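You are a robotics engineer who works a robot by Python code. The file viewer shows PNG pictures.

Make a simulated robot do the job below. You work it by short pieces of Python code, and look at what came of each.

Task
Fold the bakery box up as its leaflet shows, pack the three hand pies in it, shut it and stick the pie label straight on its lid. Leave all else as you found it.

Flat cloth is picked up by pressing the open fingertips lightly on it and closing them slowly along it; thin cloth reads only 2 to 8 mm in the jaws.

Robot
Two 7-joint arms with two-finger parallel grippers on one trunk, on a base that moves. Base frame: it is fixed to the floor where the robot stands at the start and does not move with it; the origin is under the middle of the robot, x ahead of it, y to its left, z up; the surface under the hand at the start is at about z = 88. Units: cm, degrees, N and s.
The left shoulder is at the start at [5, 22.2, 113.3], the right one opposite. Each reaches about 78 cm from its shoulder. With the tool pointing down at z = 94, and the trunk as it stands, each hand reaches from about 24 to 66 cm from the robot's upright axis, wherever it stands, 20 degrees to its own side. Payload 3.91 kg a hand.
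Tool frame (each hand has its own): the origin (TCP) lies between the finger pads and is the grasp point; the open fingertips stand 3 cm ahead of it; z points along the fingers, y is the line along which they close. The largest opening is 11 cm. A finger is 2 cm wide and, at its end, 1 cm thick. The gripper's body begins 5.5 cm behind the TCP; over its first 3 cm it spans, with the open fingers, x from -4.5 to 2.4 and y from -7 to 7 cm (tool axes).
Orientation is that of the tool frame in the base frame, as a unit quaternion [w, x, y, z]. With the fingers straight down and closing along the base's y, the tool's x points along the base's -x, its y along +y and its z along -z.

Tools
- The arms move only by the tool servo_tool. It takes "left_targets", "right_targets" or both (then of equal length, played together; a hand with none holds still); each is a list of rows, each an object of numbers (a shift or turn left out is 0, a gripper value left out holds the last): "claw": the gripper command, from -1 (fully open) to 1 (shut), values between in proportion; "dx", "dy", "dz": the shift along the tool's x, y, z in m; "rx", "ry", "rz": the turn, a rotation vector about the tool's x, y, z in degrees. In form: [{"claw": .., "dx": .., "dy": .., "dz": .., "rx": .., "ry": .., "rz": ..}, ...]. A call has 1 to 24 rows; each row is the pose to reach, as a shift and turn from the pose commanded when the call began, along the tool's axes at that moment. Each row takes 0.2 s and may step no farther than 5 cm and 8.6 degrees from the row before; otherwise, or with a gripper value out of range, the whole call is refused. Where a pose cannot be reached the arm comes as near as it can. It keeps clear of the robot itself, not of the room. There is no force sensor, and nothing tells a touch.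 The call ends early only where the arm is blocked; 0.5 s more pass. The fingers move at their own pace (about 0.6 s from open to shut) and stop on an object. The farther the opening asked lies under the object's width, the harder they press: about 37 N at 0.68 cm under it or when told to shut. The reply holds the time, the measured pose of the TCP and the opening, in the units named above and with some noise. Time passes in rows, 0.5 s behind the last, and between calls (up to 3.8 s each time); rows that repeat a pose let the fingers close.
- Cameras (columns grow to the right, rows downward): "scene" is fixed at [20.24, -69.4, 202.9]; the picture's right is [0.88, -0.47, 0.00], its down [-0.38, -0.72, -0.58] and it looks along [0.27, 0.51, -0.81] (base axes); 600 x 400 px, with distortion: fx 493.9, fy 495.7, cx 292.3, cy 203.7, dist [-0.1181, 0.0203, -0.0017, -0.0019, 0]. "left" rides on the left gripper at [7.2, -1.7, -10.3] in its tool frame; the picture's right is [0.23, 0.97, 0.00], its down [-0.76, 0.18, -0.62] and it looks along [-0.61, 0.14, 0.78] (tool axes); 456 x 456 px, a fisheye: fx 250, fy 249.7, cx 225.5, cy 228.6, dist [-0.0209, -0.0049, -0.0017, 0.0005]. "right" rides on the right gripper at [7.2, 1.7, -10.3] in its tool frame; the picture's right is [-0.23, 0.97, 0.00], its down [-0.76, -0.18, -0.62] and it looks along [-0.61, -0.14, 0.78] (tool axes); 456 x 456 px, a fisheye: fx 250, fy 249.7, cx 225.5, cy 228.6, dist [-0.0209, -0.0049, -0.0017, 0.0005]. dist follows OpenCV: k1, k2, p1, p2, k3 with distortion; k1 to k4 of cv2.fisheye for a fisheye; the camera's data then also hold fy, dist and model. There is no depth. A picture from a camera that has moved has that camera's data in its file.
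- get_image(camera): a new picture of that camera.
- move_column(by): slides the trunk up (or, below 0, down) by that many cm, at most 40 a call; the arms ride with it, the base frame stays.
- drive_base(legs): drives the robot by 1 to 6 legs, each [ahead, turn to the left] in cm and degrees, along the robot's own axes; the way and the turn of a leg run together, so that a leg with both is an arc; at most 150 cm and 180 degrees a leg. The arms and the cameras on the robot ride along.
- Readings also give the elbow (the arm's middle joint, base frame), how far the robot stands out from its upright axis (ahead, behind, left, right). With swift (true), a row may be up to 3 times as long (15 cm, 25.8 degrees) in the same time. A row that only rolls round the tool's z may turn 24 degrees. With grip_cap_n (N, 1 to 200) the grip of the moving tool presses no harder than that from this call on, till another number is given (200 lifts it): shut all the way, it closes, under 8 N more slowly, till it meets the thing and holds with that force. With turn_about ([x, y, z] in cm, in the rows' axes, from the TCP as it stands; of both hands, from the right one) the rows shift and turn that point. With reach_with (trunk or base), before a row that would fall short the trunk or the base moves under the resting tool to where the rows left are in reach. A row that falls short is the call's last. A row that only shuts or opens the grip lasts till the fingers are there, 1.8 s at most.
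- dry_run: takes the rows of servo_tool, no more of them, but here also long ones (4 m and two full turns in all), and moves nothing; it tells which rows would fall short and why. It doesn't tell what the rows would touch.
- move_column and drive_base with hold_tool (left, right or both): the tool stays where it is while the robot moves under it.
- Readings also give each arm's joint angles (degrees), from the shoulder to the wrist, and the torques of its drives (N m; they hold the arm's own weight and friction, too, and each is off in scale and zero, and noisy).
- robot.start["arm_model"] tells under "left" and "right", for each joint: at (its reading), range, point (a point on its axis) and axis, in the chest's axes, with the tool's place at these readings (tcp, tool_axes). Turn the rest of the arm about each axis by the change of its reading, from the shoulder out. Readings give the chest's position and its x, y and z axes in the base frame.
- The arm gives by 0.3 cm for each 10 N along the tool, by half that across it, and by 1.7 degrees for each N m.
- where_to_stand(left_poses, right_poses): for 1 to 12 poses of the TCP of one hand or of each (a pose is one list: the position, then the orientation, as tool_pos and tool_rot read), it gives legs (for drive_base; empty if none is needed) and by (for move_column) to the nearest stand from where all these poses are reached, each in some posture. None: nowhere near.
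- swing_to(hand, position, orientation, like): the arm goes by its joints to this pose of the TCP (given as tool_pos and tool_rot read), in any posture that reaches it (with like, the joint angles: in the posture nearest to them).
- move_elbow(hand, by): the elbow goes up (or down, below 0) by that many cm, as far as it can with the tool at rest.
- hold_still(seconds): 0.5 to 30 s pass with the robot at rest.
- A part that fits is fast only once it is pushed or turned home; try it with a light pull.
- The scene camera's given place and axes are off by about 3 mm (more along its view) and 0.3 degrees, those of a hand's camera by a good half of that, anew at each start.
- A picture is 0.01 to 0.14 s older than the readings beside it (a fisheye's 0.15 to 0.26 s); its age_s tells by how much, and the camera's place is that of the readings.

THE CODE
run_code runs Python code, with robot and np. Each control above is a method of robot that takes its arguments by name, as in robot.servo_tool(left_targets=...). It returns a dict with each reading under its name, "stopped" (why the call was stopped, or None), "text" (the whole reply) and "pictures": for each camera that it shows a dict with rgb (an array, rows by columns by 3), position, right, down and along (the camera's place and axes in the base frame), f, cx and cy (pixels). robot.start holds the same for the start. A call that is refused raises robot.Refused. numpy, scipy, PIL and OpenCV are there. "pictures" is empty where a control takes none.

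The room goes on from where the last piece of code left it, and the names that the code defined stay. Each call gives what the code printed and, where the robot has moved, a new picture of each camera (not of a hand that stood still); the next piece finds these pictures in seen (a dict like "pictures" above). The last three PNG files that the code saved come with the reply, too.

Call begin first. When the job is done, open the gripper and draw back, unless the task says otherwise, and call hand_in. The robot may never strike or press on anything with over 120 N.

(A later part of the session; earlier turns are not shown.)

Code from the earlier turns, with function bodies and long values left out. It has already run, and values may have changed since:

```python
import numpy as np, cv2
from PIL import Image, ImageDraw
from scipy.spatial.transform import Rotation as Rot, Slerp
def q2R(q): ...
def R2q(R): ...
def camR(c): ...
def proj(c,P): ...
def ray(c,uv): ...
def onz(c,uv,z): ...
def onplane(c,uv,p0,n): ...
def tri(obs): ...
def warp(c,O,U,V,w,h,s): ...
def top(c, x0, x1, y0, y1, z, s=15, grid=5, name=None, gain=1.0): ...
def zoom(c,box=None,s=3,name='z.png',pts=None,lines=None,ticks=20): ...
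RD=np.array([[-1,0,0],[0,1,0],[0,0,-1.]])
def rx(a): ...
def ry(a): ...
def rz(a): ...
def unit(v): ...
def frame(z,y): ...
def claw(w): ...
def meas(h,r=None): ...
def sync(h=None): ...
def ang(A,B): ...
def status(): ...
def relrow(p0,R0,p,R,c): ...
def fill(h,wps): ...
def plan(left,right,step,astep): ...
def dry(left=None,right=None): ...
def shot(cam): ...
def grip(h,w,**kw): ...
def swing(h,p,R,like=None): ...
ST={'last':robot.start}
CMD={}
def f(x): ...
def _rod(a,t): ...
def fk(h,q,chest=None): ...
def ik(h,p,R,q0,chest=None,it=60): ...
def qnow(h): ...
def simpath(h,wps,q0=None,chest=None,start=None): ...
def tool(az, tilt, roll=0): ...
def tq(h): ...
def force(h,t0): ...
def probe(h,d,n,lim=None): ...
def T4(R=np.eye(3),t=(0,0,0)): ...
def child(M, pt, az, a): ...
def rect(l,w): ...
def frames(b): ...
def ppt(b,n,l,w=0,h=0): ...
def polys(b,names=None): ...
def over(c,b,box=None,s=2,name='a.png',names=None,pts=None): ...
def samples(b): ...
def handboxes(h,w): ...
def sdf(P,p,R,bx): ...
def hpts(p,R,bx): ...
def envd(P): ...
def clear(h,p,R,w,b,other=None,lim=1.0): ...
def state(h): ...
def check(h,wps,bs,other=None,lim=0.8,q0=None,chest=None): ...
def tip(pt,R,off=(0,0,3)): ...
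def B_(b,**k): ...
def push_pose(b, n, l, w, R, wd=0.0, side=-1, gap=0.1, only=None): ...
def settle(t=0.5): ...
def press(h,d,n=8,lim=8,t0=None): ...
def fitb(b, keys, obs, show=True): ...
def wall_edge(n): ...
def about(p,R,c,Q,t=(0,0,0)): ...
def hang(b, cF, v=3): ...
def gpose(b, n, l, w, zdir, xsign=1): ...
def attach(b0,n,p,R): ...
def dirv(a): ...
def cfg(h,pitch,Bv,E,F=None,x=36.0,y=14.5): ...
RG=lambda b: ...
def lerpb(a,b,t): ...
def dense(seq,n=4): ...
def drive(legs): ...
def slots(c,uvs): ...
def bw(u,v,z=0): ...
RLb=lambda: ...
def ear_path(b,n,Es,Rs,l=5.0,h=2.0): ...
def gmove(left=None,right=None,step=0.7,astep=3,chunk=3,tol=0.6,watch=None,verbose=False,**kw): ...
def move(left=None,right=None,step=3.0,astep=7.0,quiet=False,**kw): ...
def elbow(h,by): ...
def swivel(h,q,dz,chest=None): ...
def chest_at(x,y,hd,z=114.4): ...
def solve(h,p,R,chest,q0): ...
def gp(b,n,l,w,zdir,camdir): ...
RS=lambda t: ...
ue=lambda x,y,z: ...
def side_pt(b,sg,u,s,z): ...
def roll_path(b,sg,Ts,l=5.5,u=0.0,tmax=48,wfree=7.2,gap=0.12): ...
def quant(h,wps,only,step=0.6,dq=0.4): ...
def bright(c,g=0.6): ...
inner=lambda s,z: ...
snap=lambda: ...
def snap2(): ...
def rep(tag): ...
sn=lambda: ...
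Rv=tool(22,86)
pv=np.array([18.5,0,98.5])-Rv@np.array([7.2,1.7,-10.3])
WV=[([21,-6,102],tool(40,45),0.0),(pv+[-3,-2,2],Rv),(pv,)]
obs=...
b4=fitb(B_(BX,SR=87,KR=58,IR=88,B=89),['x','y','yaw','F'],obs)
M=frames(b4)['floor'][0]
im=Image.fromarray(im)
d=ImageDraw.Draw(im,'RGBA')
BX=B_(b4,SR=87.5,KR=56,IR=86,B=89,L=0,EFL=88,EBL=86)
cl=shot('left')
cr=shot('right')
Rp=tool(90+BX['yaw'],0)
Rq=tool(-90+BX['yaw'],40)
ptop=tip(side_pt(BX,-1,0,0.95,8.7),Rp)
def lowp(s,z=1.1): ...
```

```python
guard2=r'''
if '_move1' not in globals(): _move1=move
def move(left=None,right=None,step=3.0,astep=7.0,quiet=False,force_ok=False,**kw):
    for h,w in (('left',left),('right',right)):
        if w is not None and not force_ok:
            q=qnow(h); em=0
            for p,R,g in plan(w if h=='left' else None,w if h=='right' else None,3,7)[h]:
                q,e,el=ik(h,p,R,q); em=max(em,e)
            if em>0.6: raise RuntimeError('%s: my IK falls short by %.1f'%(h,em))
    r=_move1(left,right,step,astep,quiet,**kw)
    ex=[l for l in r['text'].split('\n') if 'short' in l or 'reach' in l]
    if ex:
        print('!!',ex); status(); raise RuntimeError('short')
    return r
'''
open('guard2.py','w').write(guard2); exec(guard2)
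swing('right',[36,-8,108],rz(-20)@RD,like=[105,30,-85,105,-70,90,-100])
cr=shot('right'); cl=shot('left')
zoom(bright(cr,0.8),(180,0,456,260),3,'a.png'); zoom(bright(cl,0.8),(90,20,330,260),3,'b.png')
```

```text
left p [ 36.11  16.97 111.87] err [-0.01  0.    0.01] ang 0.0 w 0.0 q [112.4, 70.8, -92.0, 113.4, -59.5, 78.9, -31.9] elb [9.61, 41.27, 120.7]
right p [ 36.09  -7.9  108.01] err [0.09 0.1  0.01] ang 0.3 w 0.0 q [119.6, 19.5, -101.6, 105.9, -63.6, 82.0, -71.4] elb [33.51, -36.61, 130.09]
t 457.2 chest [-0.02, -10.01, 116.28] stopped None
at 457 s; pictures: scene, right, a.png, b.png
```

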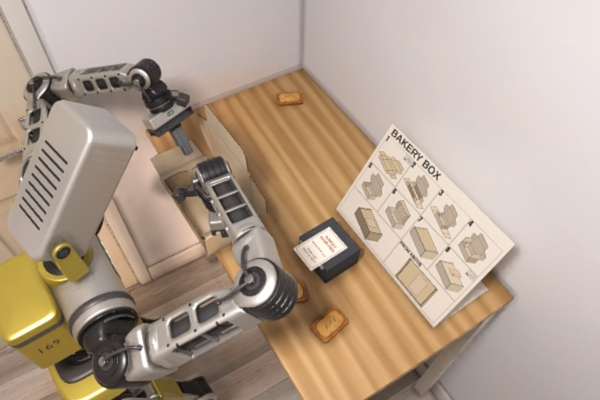

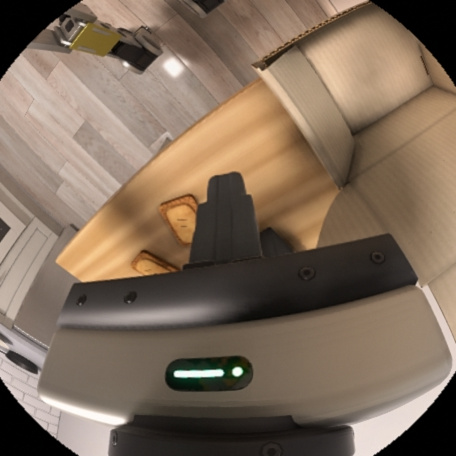

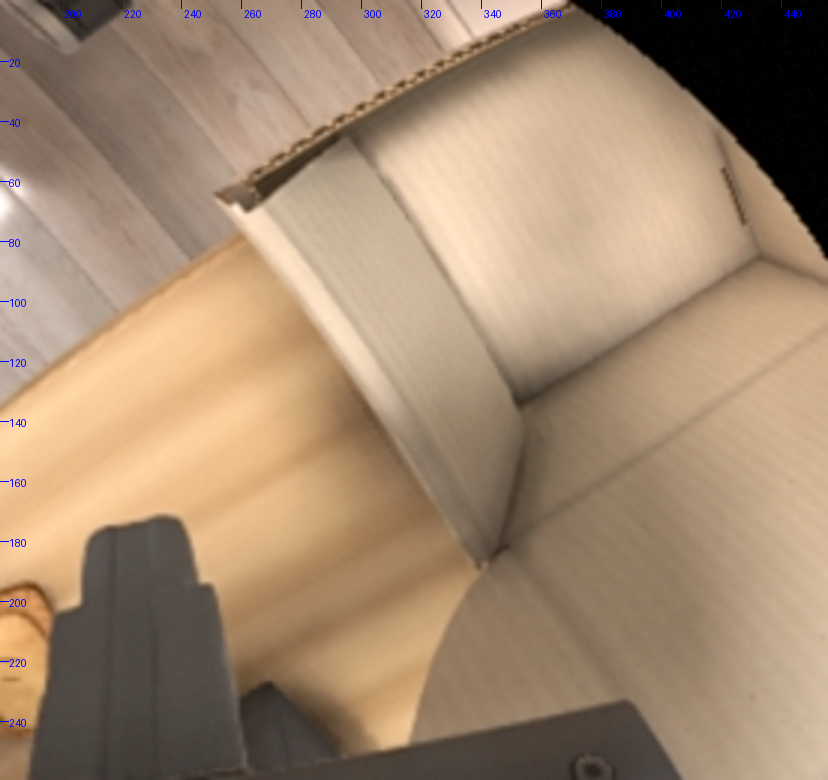

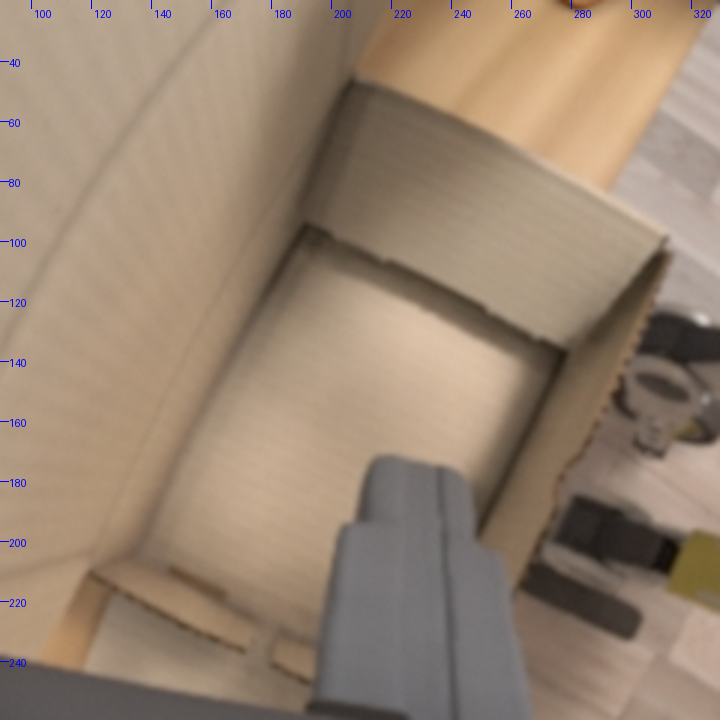

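```python
obs=[(cr,(252,64.5),'SR',(7.9,-7.75)),(cr,(340,189),'KR',(0.0,7.3)),(cr,(424.5,65),'floor',(4.05,11.1)),(cr,(433,86),'floor',(7.45,11.4)),(cr,(295,45.5),'IR',(7.75,-7.1)),(cr,(354,135),'IR',(7.75,7.1)),
(cl,(312,99),'KR',(0.7,-7.3)),(cl,(207,46),'KR',(0.7,7.3)),(cl,(155.5,214),'floor',(4.05,11.1)),(cl,(192,95),'IR',(7.75,7.1)),(cl,(278,136.5),'IR',(7.75,-7.1)),(cl,(120,210),'B',(7.6,11.45)),(cr,(320,26),*wall_edge('F')),(cl,(296,145),*wall_edge('F'))]
BX=fitb(BX,['x','y','yaw','F','B','IR'],obs)
Rp=rz(BX['yaw'])@ry(-24)@RD; Rq=tool(-90+BX['yaw'],46)
def topp(z,s=0.9,u=-2.5): return tip(side_pt(BX,-1,u,s,z),Rp,(1,0,3))
def lowp(s,z=2.0): return tip(side_pt(BX,-1,0.6,s,z),Rq,(1,0,3))
q=check('right',[(topp(12),Rp),(topp(8.5),)],BX,other=(lowp(0.9,2),Rq,0),lim=1.5)
q=check('left',[([38,17,104],Rq),(lowp(7.5,2.6),),(lowp(0.9,2.0),)],B_(BX,KR=85,IR=95),other=(topp(8.1),Rp,0),lim=1.5)
```

```text
{'x': 38.18, 'y': 11.05, 'yaw': 6.25, 'F': 87.61, 'B': 87.18, 'IR': 87.33} res [ 6.1  2.4 -1.6 -2.9 -0.   1.1 -0.1 -0.6  0.3 -1.   1.3  7.   1.1 -0.2  2.4  1.   4.1  0.4  0.9 -1.1  4.5  0.7 -0.2  0.4  0.8 -1. ]
0 [ 36.6  -0.  103.3]  [ 120    2 -107  108  -89   73  -74] el [ 33 -28 131] {}
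1 [36.6 -0.  99.8]  [ 117    0 -111  109  -94   70  -71] el [ 34 -27 129] {'f+:EFR': 1.4, 'f+:SR': 1.4, 'f+:KR': 0.7, 'f+:IR': 0.7, 'f-:EFR': 1.2, 'f-:SR': 0.7, 'f-:KR': 0.2, 'f-:IR': 0.2, 'bump:other_cam': 1.9}
0 [ 38.  17. 104.]  [ 96  72 -95 105 -47  67 -66] el [ 10  42 117] {}
1 [38.9  9.7 92.2]  [  83   61 -102  106  -55   46  -68] el [ 15  39 114] {'f+:floor': 1.2, 'f+:table': 1.3, 'f-:floor': 1.2, 'f-:table': 1.3}
2 [39.7  3.2 91.6]  [  84   51 -105  107  -61   38  -56] el [ 20  37 114] {'f+:floor': 0.6, 'f+:EFR': 0.6, 'f+:EBR': 0.6, 'f+:SR': 1.0, 'f+:IR': 0.3, 'f+:table': 0.7, 'f-:floor': 0.6, 'f-:EFR': 1.3, 'f-:EBR': 0.6, 'f-:SR': 1.0, 'f-:IR': 0.3, 'f-:table': 0.7, 'cam:other_bump': 1.8}
at 457 s; pictures: none, as the robot has not moved
```

```python
move(right=[(topp(13),Rp),(topp(9.6),)],step=2,quiet=True)
move(left=[([38,17,104],Rq),(lowp(8.5,5),),(lowp(7.0,2.8),)],step=2)
cr=shot('right'); cl=shot('left')
over(bright(cr,0.8),BX,(120,20,380,240),3,'a.png',names=['SR','KR','IR','F']); over(bright(cl,0.8),BX,(60,0,400,240),2.5,'b.png',names=['SR','KR','IR','F','B'])
```

```text
left p [38.93  8.98 92.51] err [-0.06 -0.25  0.15] ang 0.2 w 0.0 q [80.7, 60.5, -98.8, 106.8, -57.5, 46.5, -64.6] elb [14.82, 39.28, 113.19]
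right p [ 36.66   0.01 101.18] err [0.09 0.05 0.23] ang 0.2 w 0.0 q [117.1, 1.2, -108.7, 108.3, -92.9, 71.5, -72.4] elb [34.09, -26.88, 129.49]
t 462.2 chest [-0.01, -10.0, 116.28] stopped None
at 462 s; pictures: scene, right, left, a.png, b.png
```

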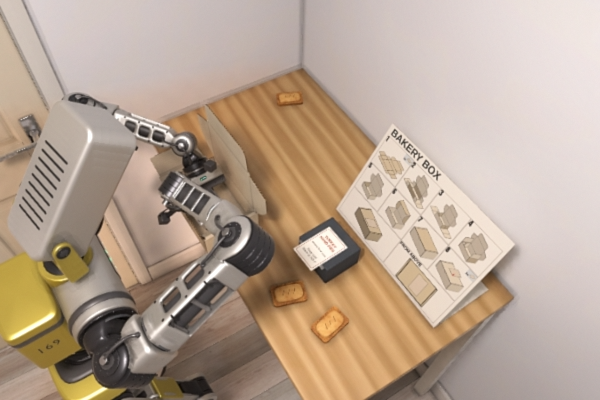

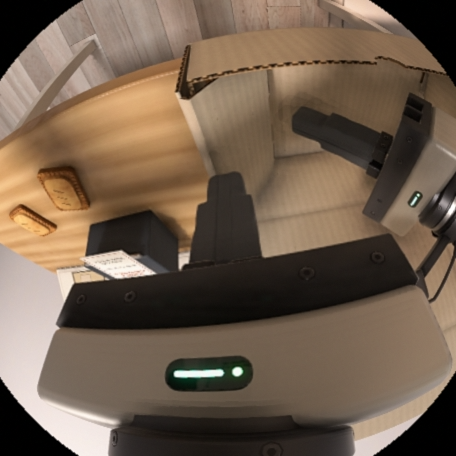

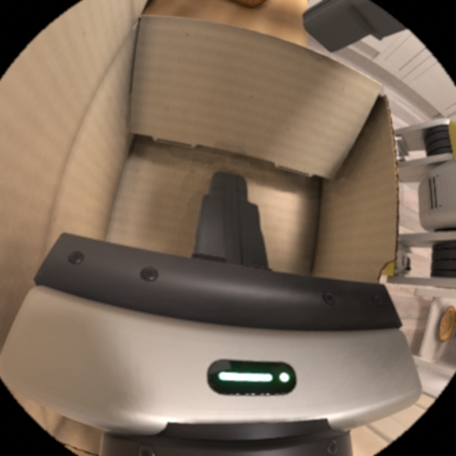

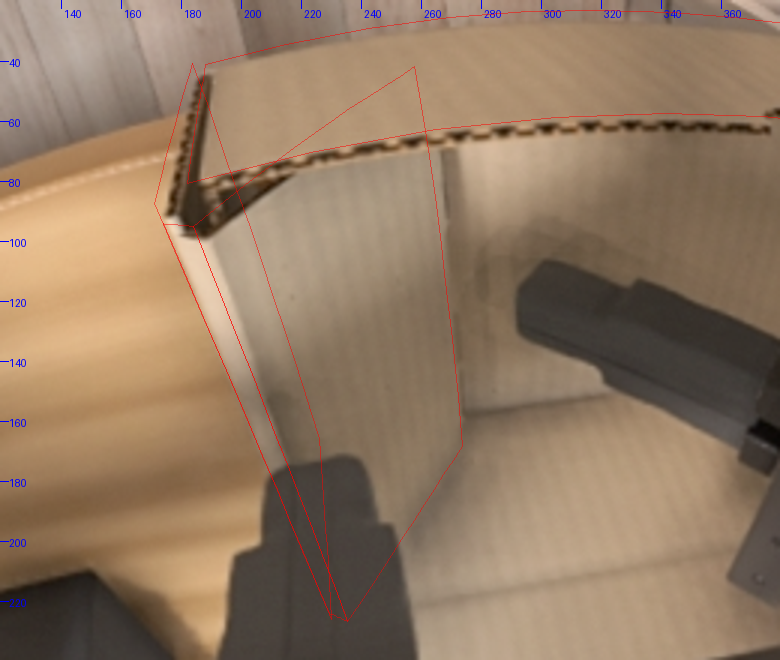

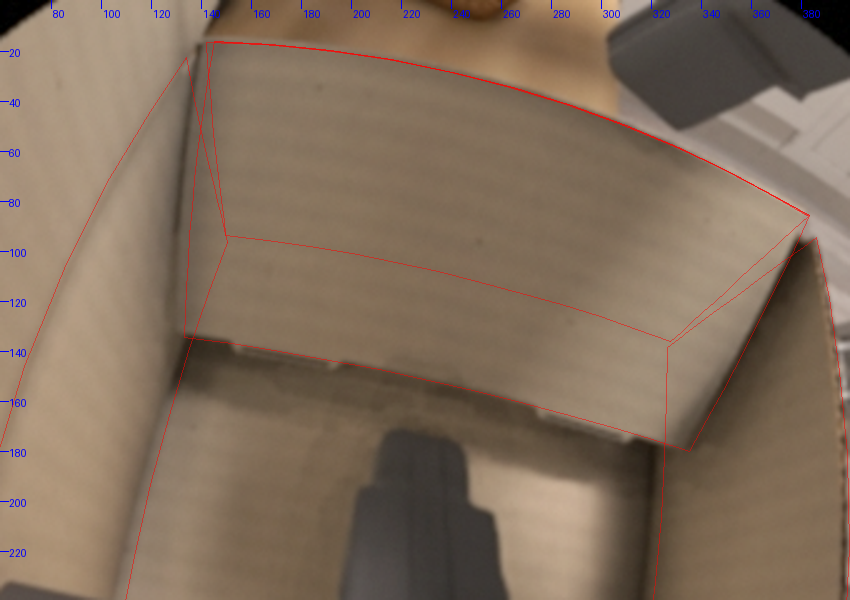

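```python
BX=B_(BX,x=BX['x']+0.25,y=BX['y']+0.1)
ims=[]; imr=[]
def snap3():
    ims.append(np.array(zoom(bright(shot('left'),0.7),(130,125,350,215),2.4,None,ticks=0)))
    imr.append(np.array(zoom(bright(shot('right'),0.7),(160,55,240,145),2.4,None,ticks=0)))
def show3(n='a.png'):
    rows=[np.hstack([a,b]) for a,b in zip(ims,imr)]
    if len(rows)%2: rows.append(rows[-1]*0)
    h=len(rows)//2; Image.fromarray(np.hstack([np.vstack(rows[:h]),np.vstack(rows[h:])])).save(n)
move(right=[(topp(8.9),)],quiet=True); tr0=tq('right')
press('right',[0,0,-0.2],8,lim=7,t0=tr0)
move(left=[(lowp(5.2,3.2),)],step=0.6,quiet=True); tl0=tq('left')
for s,z in [(3.2,2.4),(1.8,2.1),(1.2,2.0),(0.8,2.0)]:
    move(left=[(lowp(s,z),)],step=0.4,quiet=True)
    if force('right',tr0)[2]<6: move(right=[(CMD['right'][0]+[0,0,-0.12],)],quiet=True)
    print(s,(meas('left')[0]-CMD['left'][0]).round(2),force('left',tl0).round(1),'R',meas('right')[0],force('right',tr0).round(1)); snap3()
show3()
```

```text
press right [36.82  0.06 99.05] [36.82  0.11 99.5 ] [-1.5  0.2 10.6]
3.2 [-0.07 -0.19  0.21] [ 2.2 -1.2 -0.3] R [36.84  0.19 99.52] [-0.4  1.5  8.8]
1.8 [ 0.07 -0.11  0.11] [-0.1  0.2  0.2] R [36.99  0.18 99.42] [-0.6  1.   8.4]
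1.2 [ 0.04 -0.04  0.23] [-0.2  1.1  0.9] R [36.99  0.17 99.37] [-1.1  1.6  7. ]
0.8 [ 0.04 -0.1   0.25] [ 0.4 -0.3 -0.3] R [36.82  0.3  99.44] [-0.3  2.2  6.7]
at 471 s; pictures: scene, right, left, a.png
```

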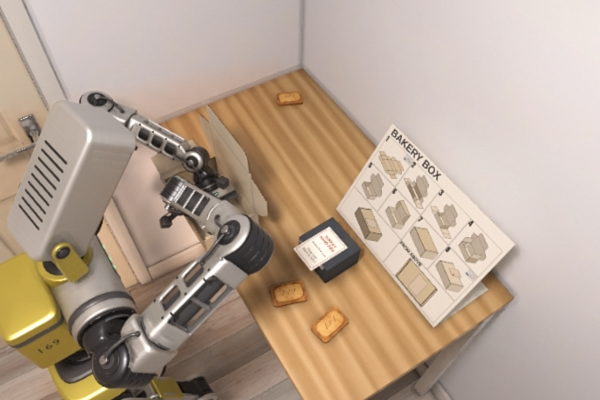

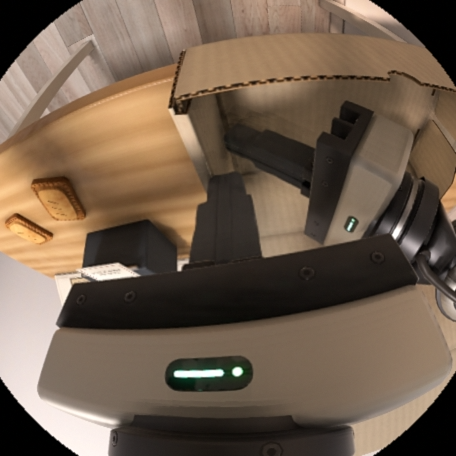

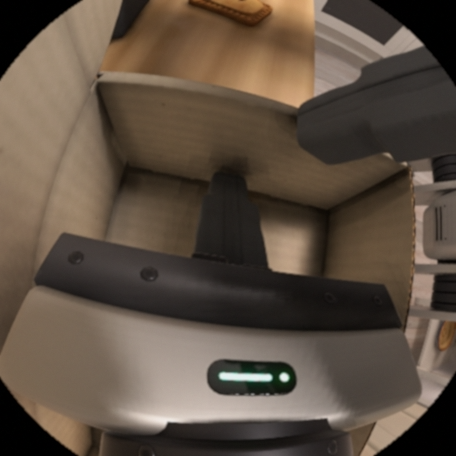

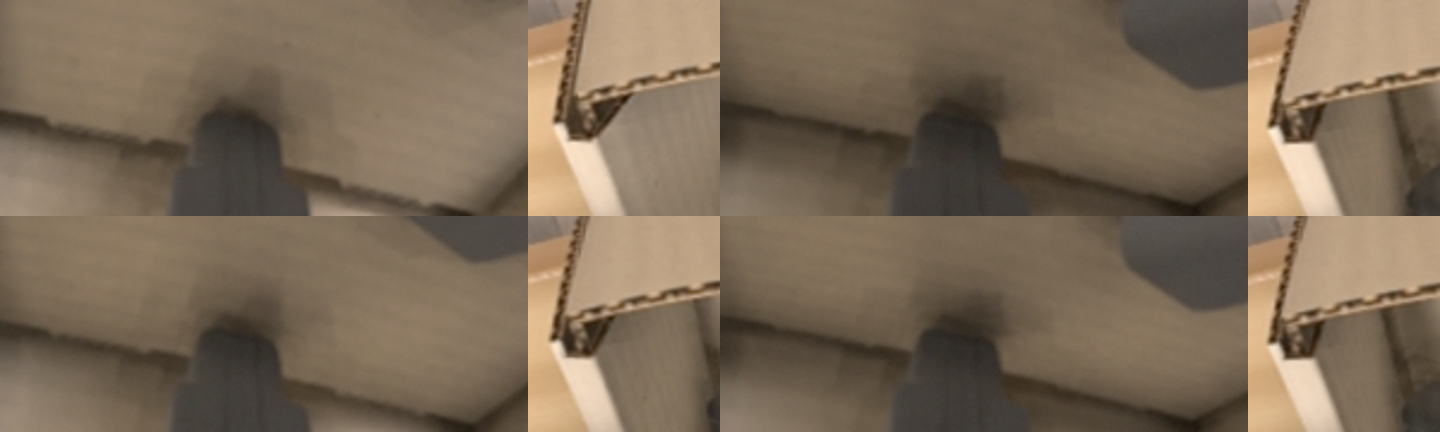

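```python
ims=[]; imr=[]
def rp(tag): print(tag,(meas('left')[0]-CMD['left'][0]).round(2),force('left',tl0).round(1),'R',meas('right')[0],force('right',tr0).round(1))
move(right=[(CMD['right'][0]+[0,0,-0.15],)],quiet=True)
for s in [0.55,0.35,0.15,-0.05]:
    move(left=[(lowp(s,2.0),)],quiet=True); rp(s)
    if force('left',tl0)[1]>3: break
snap3()
for i in range(3):
    move(right=[(CMD['right'][0]+[0,0,-0.25],)],left=[(CMD['left'][0]+[0,0,-0.08],)],quiet=True); rp('press'); snap3()
show3()
```

```text
0.55 [0.08 0.27 0.15] [-2.9  4.4  2.9] R [36.83  0.27 99.4 ] [-0.5  1.5  7.8]
press [0.08 0.24 0.23] [0.3 2.3 0.6] R [36.84  0.13 99.12] [ 0.7  1.1 12.8]
press [0.08 0.25 0.28] [-0.7  3.7  2.9] R [36.93  0.17 99.15] [ 1.  -0.1 16.1]
press [ 0.04 -0.05  0.16] [ 0.1  0.7 -0.5] R [36.79  0.01 98.12] [ 0.8  2.  -1.2]
at 474 s; pictures: scene, right, a.png
```

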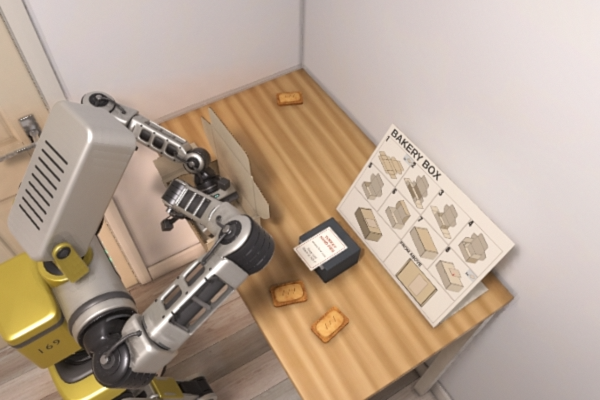

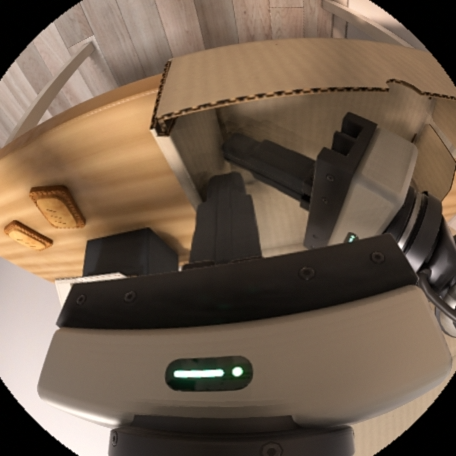

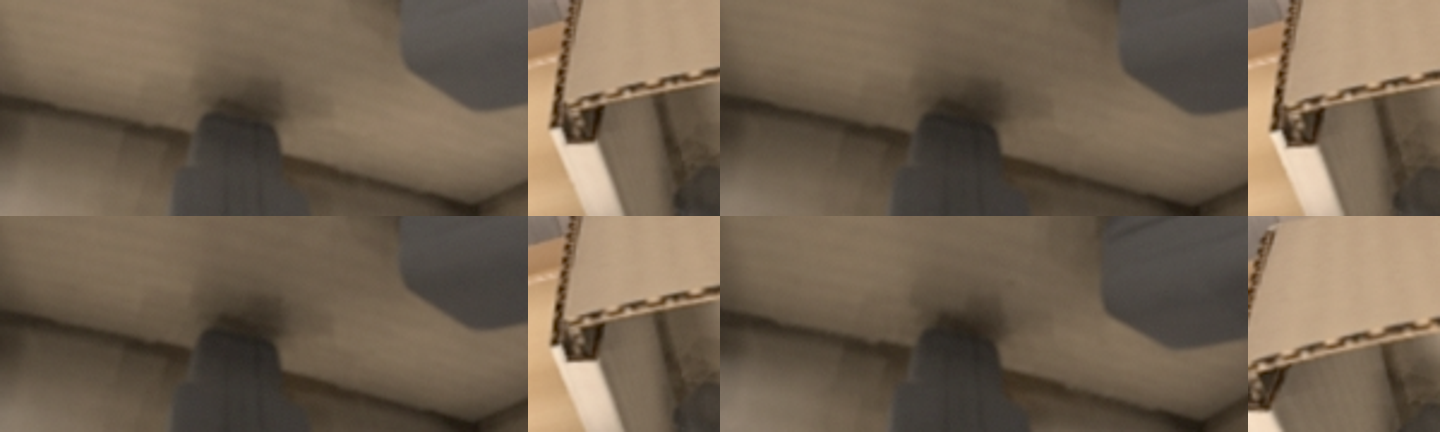

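```python
move(right=[(CMD['right'][0]+[0,0.2,1.5],),(CMD['right'][0]+[0,-0.3,3.3],)],step=0.7)
cr=shot('right'); cl=shot('left')
zoom(bright(cr,0.8),(130,30,330,230),4,'a.png',ticks=10); zoom(bright(cl,0.7),(80,50,440,240),3,'b.png')
```

```text
left p [39.99  2.89 91.48] err [ 0.05 -0.03  0.16] ang 0.3 w 0.0 q [84.4, 50.2, -105.4, 106.4, -60.8, 37.7, -56.1] elb [19.9, 36.64, 113.98]
right p [ 36.82  -0.19 101.47] err [-0.    0.05  0.02] ang 0.1 w 0.0 q [118.0, 1.7, -108.8, 108.6, -92.1, 71.2, -72.9] elb [34.03, -27.07, 129.86]
t 475.5 chest [-0.05, -10.15, 116.5] stopped None
at 475 s; pictures: scene, right, a.png, b.png
```

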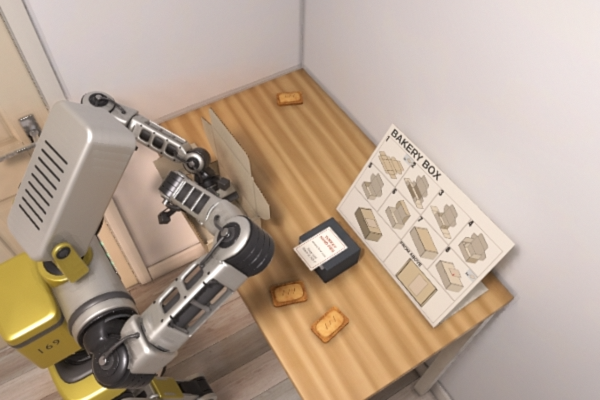

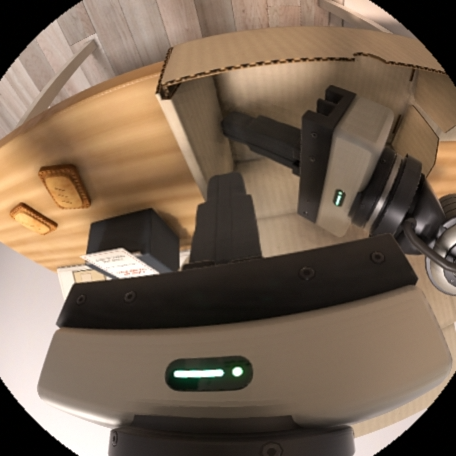

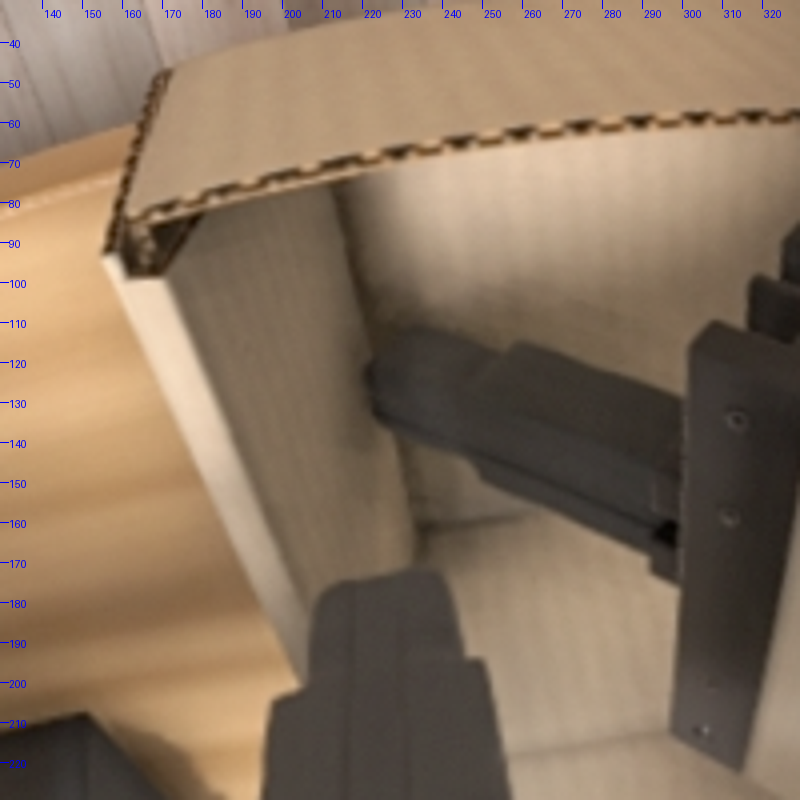

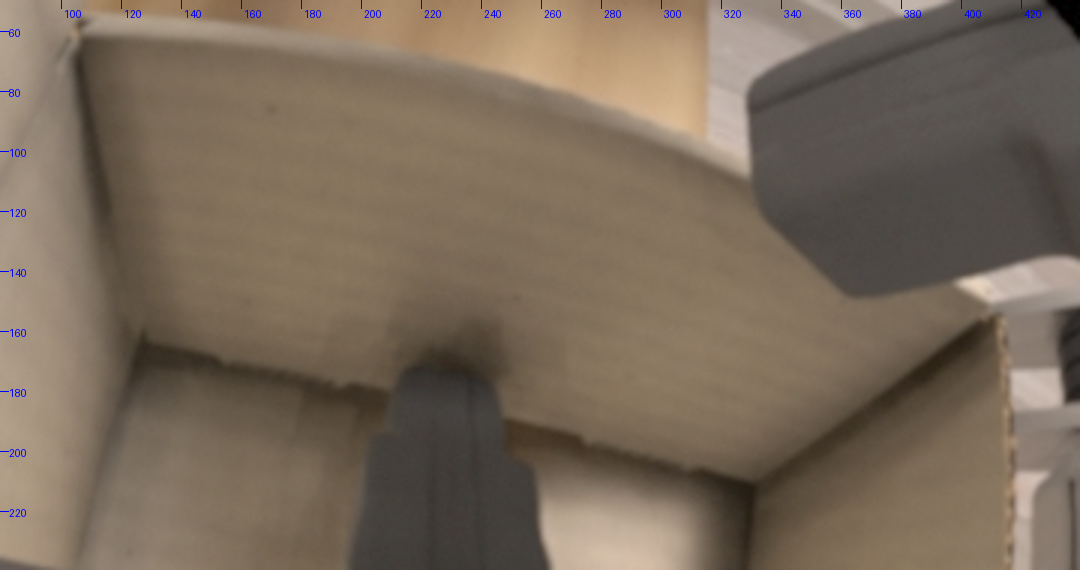

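```python
Mi=np.linalg.inv(frames(BX)['floor'][0])
tob=lambda P: (np.c_[P,np.ones(len(P))]@Mi.T)[:,:3].round(2)
print('R apex',tob(onz(cr,[[171,99],[188,136],[205,176]],96.6)))
print('R outer',tob(onz(cr,[[155.5,93],[180,148],[203,196]],96.25)))
print('L apex',tob(onz(cl,[[107,62],[200,71],[300,100],[408,151]],96.6)))
print('R S bottom',tob(onz(cr,[[170,46]],88.1)))
print('L I bottom',tob(onz(cl,[[128,163.5],[331,211]],88.9)))
p,R=meas('right'); print('finger',tob([p+R@[1,0,3]]))
```

```text
R apex [[ -7.28 -12.69   8.4 ]
 [ -4.49 -12.66   8.4 ]
 [ -0.59 -12.71   8.4 ]]
R outer [[ -7.76 -13.41   8.05]
 [ -3.41 -13.55   8.05]
 [  2.14 -13.63   8.05]]
L apex [[  7.18 -12.88   8.4 ]
 [  3.23 -12.84   8.4 ]
 [ -0.85 -12.65   8.4 ]
 [ -7.2  -12.56   8.4 ]]
R S bottom [[ -7.64 -13.33  -0.1 ]]
L I bottom [[  7.15 -11.14   0.7 ]
 [ -7.19 -10.77   0.7 ]]
finger [[ -2.54 -11.09  10.12]]
at 475 s; pictures: none, as the robot has not moved
```

```python
c_=ppt(BX,'floor',0,-1.68); BX=B_(BX,x=c_[0],y=c_[1],yaw=BX['yaw']-1.0)
Rp=rz(BX['yaw'])@ry(-24)@RD; Rq=tool(-90+BX['yaw'],46)
ims=[]; imr=[]
move(right=[(topp(10,0.3),Rp),(topp(8.9,0.3),)],step=0.7,quiet=True); tr0=tq('right')
press('right',[0,0,-0.2],8,lim=8,t0=tr0)
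tl0=tq('left')
for s in [1.6,1.1,0.85,0.65,0.45,0.25]:
    move(left=[(lowp(s,1.9),Rq)],step=0.4,quiet=True); rp(s)
    if s<1.2: snap3()
    if force('left',tl0)[1]>4.5: break
show3()
```

```text
press right [36.87 -2.18 99.05] [36.76 -2.06 99.57] [-0.7  0.2  9.6]
1.6 [-0.06 -0.16  0.25] [ 0.9 -0.  -0.3] R [36.76 -2.03 99.52] [-0.1  1.5  8.3]
1.1 [-0.04  0.05  0.25] [-1.4  4.1 -0.3] R [36.83 -2.06 99.6 ] [-0.9 -0.5  8.3]
0.85 [ 0.2  -0.11  0.25] [-0.9  6.1  0.1] R [36.82 -2.14 99.54] [-0.4 -1.1  8. ]
at 482 s; pictures: scene, right, left, a.png
```

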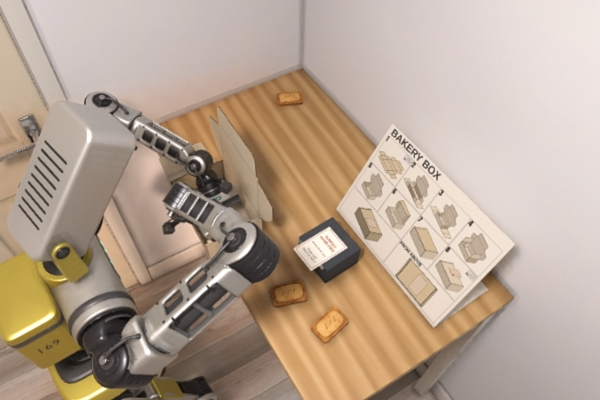

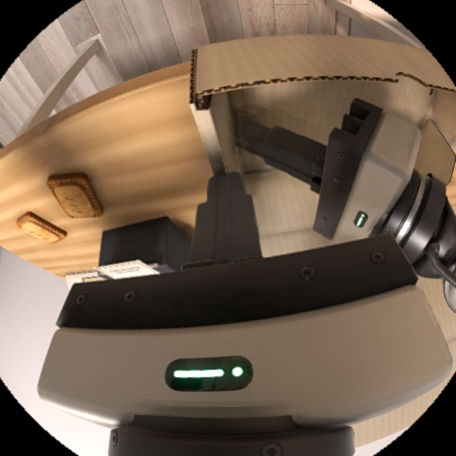

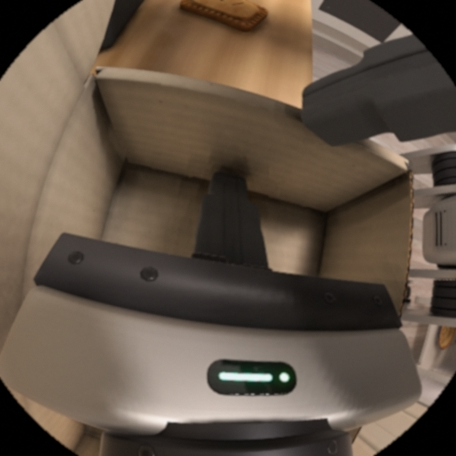

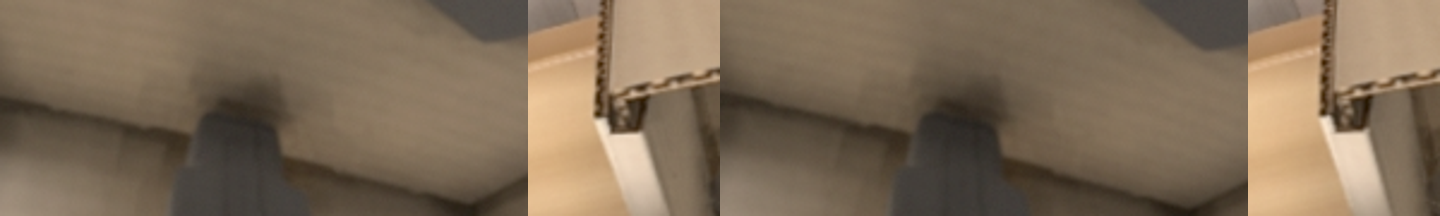

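```python
move(left=[(lowp(3,2.6),),(lowp(7.5,3.2),),(lowp(10,5.5),)],step=0.8,quiet=True)
move(right=[(CMD['right'][0]+[0,0,2.5],),(side_pt(BX,-1,0,2.0,14.5),RS(0),7.5)],step=1.5)
cr=shot('right'); cl=shot('left')
over(bright(cr,0.8),B_(BX,KR=62,IR=87),(100,0,456,260),2.6,'a.png',names=['SR','KR','IR','F','floor'])
```

```text
left p [39.22 10.55 95.19] err [ 0.11 -0.08  0.13] ang 0.2 w 0.0 q [84.9, 62.4, -99.1, 106.0, -53.4, 51.3, -66.9] elb [14.44, 39.81, 114.85]
right p [ 39.38  -0.2  102.83] err [-0.13  0.03  0.13] ang 0.5 w 7.48 q [109.2, 4.6, -102.4, 87.4, -69.9, 80.6, -99.5] elb [35.57, -28.63, 125.72]
t 486.8 chest [-0.05, -10.16, 116.5] stopped None
at 487 s; pictures: scene, right, left, a.png
```

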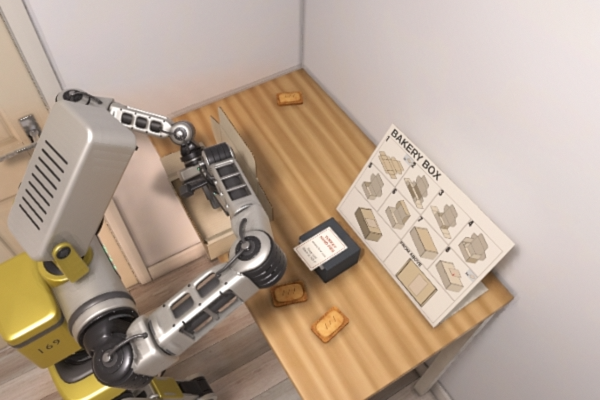

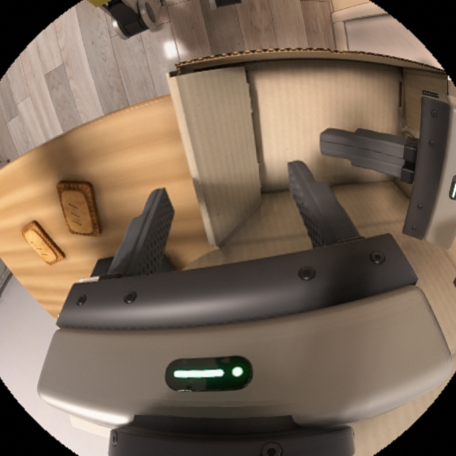

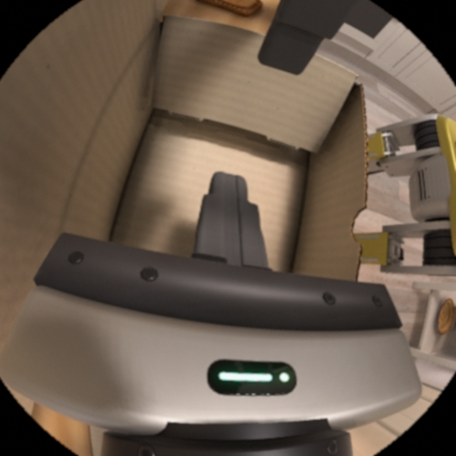

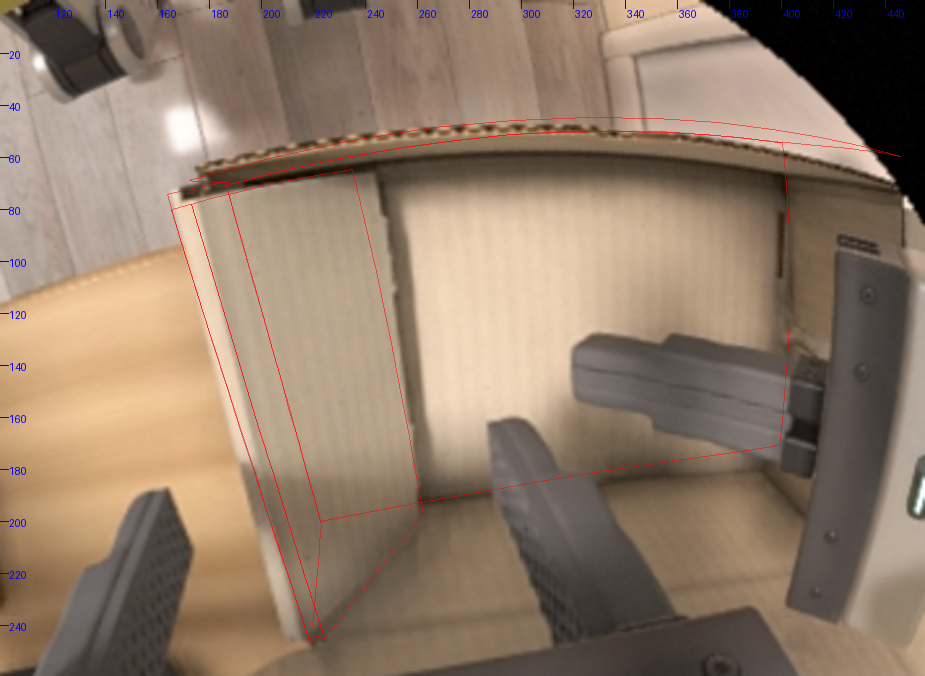

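```python
obs=[(cr,(165,74),'SR',(7.9,-7.75)),(cr,(213,245),'KR',(0.0,7.3)),(cr,(400.5,94),'floor',(-4.05,11.1)),(cr,(393,180.5),'floor',(7.45,11.4)),(cr,(245,66),'IR',(7.75,-7.1)),(cr,(300,49),*wall_edge('F')),(cr,(200,59),*wall_edge('F'))]
BX=fitb(B_(BX,KR=60,SR=88),['x','y','yaw','IR','F'],obs)
def pin(s,z): return side_pt(BX,-1,0.3,s,z+3)
move(left=[(lowp(12,6.5),)],quiet=True)
move(right=[(pin(2.95,11),RS(0),7.5),(pin(2.95,3.6),)],step=1,quiet=True)
rows=[(pin(w/2-0.45-max(0,(w-5.5))*0.15,z),None,w) for w,z in [(6.5,3.6),(5.5,3.55),(4.7,3.4),(3.9,3.1),(3.1,2.85),(2.4,2.65),(1.8,2.55),(1.3,2.5)]]+[(pin(0.3,2.5),None,0.9)]
move(right=rows,step=9,quiet=True,grip_cap_n=15)
grip('right',0,grip_cap_n=15)
tr0=tq('right'); ims=[]
sn=lambda: ims.append(np.array(zoom(bright(shot('left'),0.6),(140,60,330,150),3.4,None,ticks=0)))
sn()
for i in range(5):
    move(right=[(CMD['right'][0]+[0,0,-0.4],)],quiet=True); F=force('right',tr0)
    print(CMD['right'][0][2].round(2),meas('right')[0],F.round(1),ST['last']['right_gripper_width']); sn()
    if F[2]>45: break
while len(ims)<6: ims.append(ims[-1]*0)
Image.fromarray(np.hstack([np.vstack(ims[:3]),np.vstack(ims[3:])])).save('a.png')
```

```text
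{'x': 39.33, 'y': 9.26, 'yaw': 2.2, 'IR': 82.77, 'F': 85.31} res [ 2.   0.2 -1.3 -0.1 -1.9 -0.7 -0.6 -1.1  0.1  0.6 -0.5  0.5]
right width 0.86
93.3 [40.11 -2.19 93.68] [-1.1 -3.2  5.9] 0.87
92.9 [40.11 -2.19 93.68] [-1.9 -4.  15.4] 0.87
92.5 [40.11 -2.19 93.68] [-2.9 -5.6 23.8] 0.87
92.1 [40.07 -2.23 93.69] [-1.3 -4.4 29.2] 0.88
91.7 [40.16 -2.16 93.21] [-1.3 -4.1 24.2] 0.89
at 496 s; pictures: scene, right, left, a.png
```

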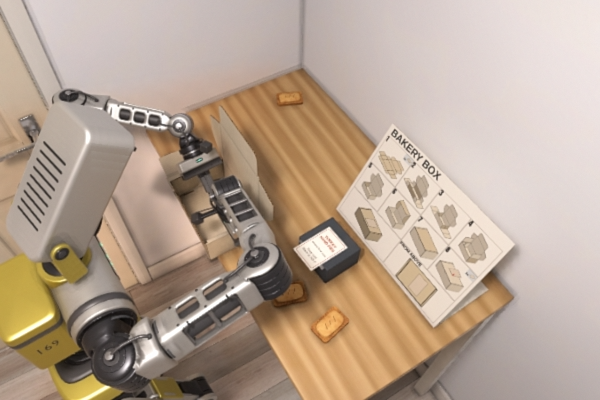

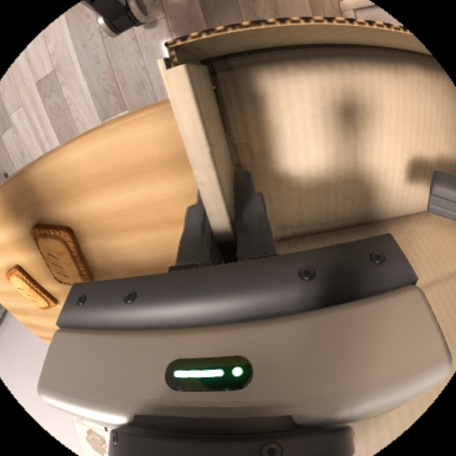

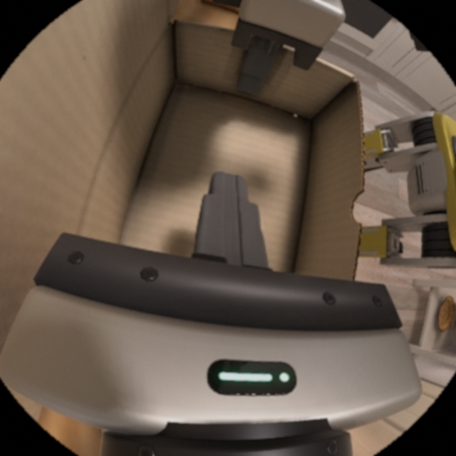

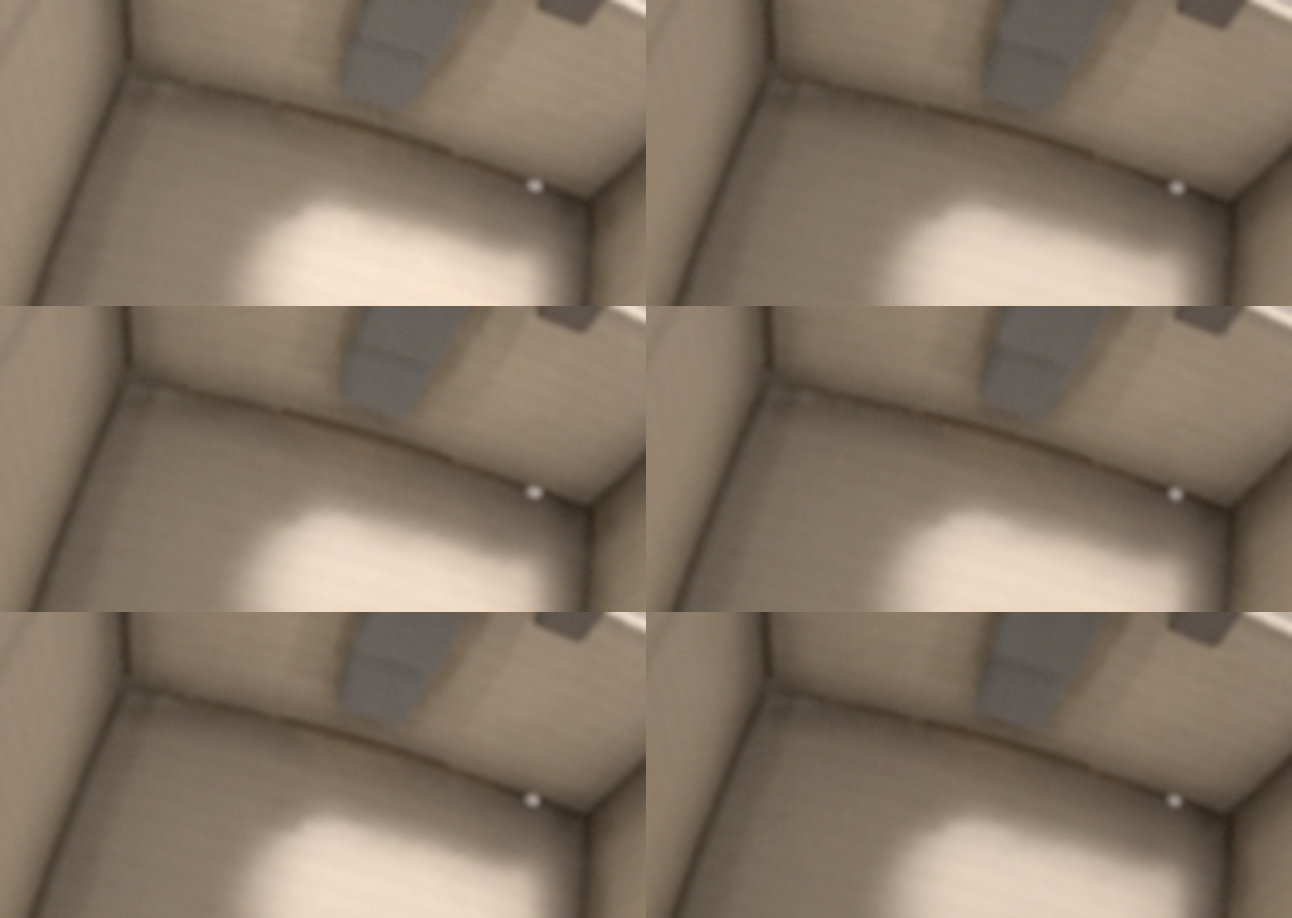

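```python
move(right=[(CMD['right'][0]+[0,0,-0.4],)],quiet=True); print(meas('right')[0],force('right',tr0).round(1))
settle(25); ims=[]; sn()
pz=meas('right')[0]
move(right=[([CMD['right'][0][0],CMD['right'][0][1],pz[2]-0.15],)],step=0.5,quiet=True); sn()
for w in (1.3,1.8,2.6,3.6):
    move(right=[(None,None,w),(None,None,w)],quiet=True); sn()
Image.fromarray(np.hstack([np.vstack(ims[:3]),np.vstack(ims[3:])])).resize((970,690)).save('a.png')
```

```text
[40.17 -2.17 93.16] [-1.9 -4.7 32.1]
at 526 s; pictures: scene, right, a.png
```

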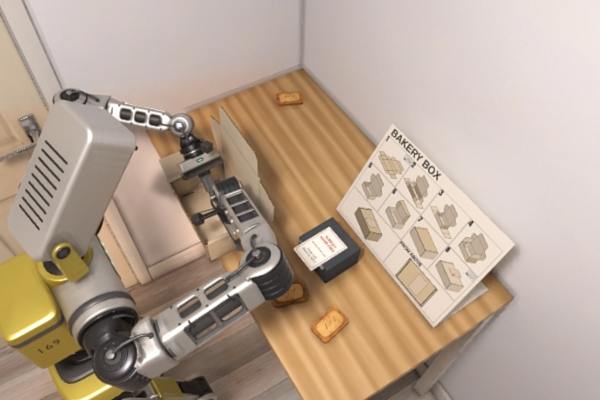

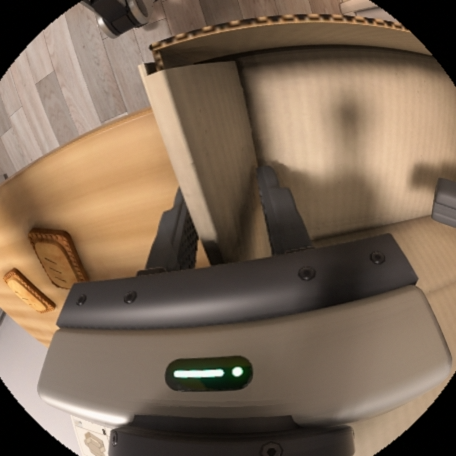

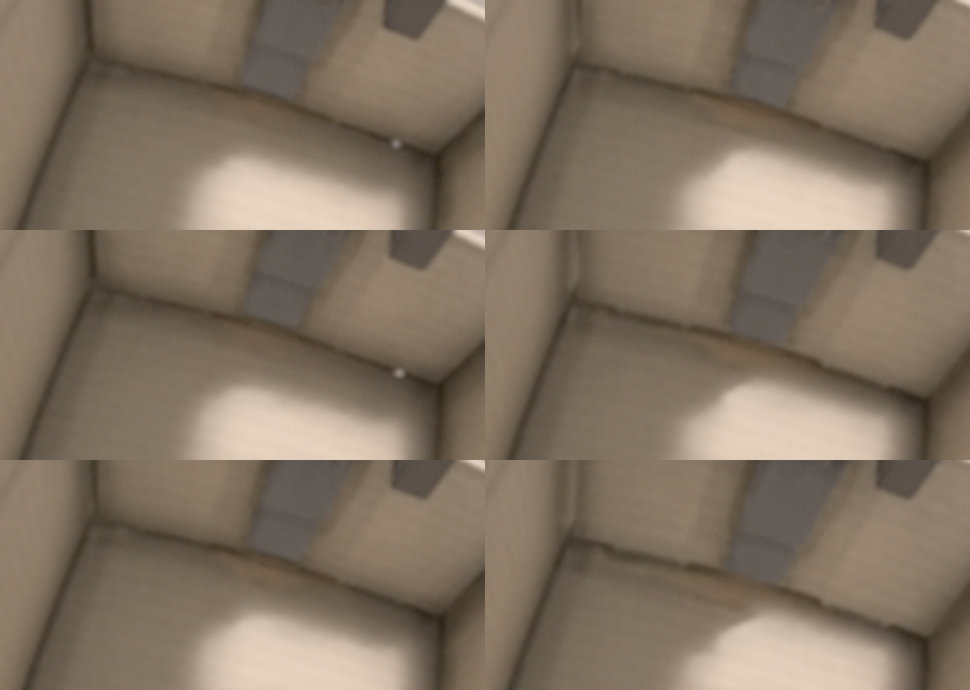

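```python
BX=B_(BX,KR=78,IR=102,SR=89.5)
def pin(s,z,u=2.2): return side_pt(BX,-1,u,s,z+3)
oth=(pin(0.3,2.5),RS(0),0.9)
for az,tl in [(-90,58),(-70,58),(-65,52)]:
    Rl=tool(az+BX['yaw'],tl)
    pl=tip(side_pt(BX,-1,-3.8,0.1,8.25),Rl,(-1,0,3))
    print(az,tl,pl.round(1),clear('left',pl,Rl,0,BX,oth,lim=1.5))
print(clear('right',*oth,BX,lim=1.5))
```

```text
-90 58 [35.9 -0.5 98.9] {'f+:EFR': 0.6, 'f+:SR': 0.4, 'f+:KR': 0.4, 'f+:IR': 0.4, 'f+:other_cam': 1.0, 'f-:EFR': 0.5, 'f-:SR': 0.4, 'f-:KR': 0.4, 'f-:IR': 0.4, 'f-:other_body': 2.1, 'f-:other_cam': 1.0, 'body:other_body': -0.4, 'body:other_cam': 1.1, 'cam:other_body': 2.1, 'cam:other_wrist': -0.3, 'cam:other_cam': 2.3}
-70 58 [35.2 -0.7 98.9] {'f+:EFR': 0.6, 'f+:SR': 0.4, 'f+:KR': 0.4, 'f+:IR': 0.5, 'f+:other_cam': 0.6, 'f-:EFR': 0.5, 'f-:SR': 0.4, 'f-:KR': 0.3, 'f-:IR': 0.3, 'f-:other_cam': 0.9, 'body:other_body': 1.2, 'body:other_cam': -0.1, 'cam:other_wrist': 0.6, 'cam:other_cam': 1.9}
-65 52 [35.2 -1.  99.1] {'f+:EFR': 0.6, 'f+:SR': 0.4, 'f+:KR': 0.4, 'f+:IR': 0.5, 'f+:other_cam': -0.2, 'f-:EFR': 0.5, 'f-:SR': 0.4, 'f-:KR': 0.2, 'f-:IR': 0.2, 'f-:other_body': 2.5, 'f-:other_cam': 0.2, 'body:other_body': 0.9, 'body:other_wrist': 2.3, 'body:other_cam': -0.8, 'cam:other_wrist': -0.5, 'cam:other_cam': 1.3}
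{'f+:EBR': 0.5, 'f+:SR': 0.8, 'f+:IR': 0.1, 'f+:KR': 0.1, 'f-:EBR': 0.4, 'f-:SR': 0.1, 'f-:IR': 0.8, 'f-:KR': 0.1}
at 526 s; pictures: none, as the robot has not moved
```

```python
Rr2=rz(BX['yaw'])@ry(-20)@RD
def pin2(s,z,u=-1.8): return tip(side_pt(BX,-1,u,s,z),Rr2)
oth=(pin2(0.3,2.4),Rr2,0.9)
Rl=rz(BX['yaw']+8)@rx(-56)@RD
def lp(z,s=0.1,u=3.0): return tip(side_pt(BX,-1,u,s,z),Rl,(0,-1,3))
print([(Rl@np.array([0,k,3]))[2] for k in (-1,1)])
print(clear('left',lp(8.25),Rl,0,BX,oth,lim=2)); print(clear('right',*oth,BX,lim=1.5))
q=check('left',[(lowp(13,11),),([38,13,106],Rot.from_matrix([Rq,Rl]).mean().as_matrix()),(lp(13,7,1),Rl),(lp(10,1),),(lp(8.25),)],BX,other=oth,lim=1.5)
```

```text
[np.float64(-0.8485411378571988), np.float64(-2.506616282967282)]
{'f+:EBR': 0.4, 'f+:SR': 0.6, 'f+:KR': 0.5, 'f+:IR': 0.1, 'f-:EBR': 0.2, 'f-:SR': 0.2, 'f-:KR': -0.4, 'f-:IR': -0.4, 'f-:other_bump': 2.6, 'body:other_body': 2.6, 'body:other_bump': 2.0, 'bump:L': 1.9, 'cam:other_body': 1.1, 'cam:other_wrist': 2.3}
{'f+:EFR': 0.4, 'f+:SR': 0.8, 'f+:IR': 0.1, 'f+:KR': 0.1, 'f-:EFR': 0.4, 'f-:SR': 0.1, 'f-:IR': 0.8, 'f-:KR': 0.1}
0 [ 39.6  13.4 100.6]  [ 91  66 -95 105 -50  61 -66] el [ 13  40 116] {}
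1 [ 38.  13. 106.]  [  90   72  -87  111  -49   61 -103] el [ 10  41 116] {}
2 [ 40.    7.6 102. ]  [  79   64  -84  110  -51   49 -148] el [ 14  40 114] {}
3 [42.2  1.6 99. ]  [  78   52  -88  107  -58   42 -142] el [ 19  37 112] {'f+:KR': 1.3, 'f+:IR': 1.3, 'f-:KR': 1.4, 'f-:IR': 1.4, 'f-:other_bump': 2.4}
4 [42.2  0.7 97.3]  [  76   51  -89  106  -59   39 -143] el [ 19  37 112] {'f+:EBR': 0.4, 'f+:SR': 0.6, 'f+:KR': 0.5, 'f+:IR': 0.1, 'f-:EBR': 0.2, 'f-:SR': 0.2, 'f-:KR': -0.4, 'f-:IR': -0.4, 'body:other_bump': 2.0, 'cam:other_body': 1.1, 'cam:other_wrist': 2.3}
at 526 s; pictures: none, as the robot has not moved
```

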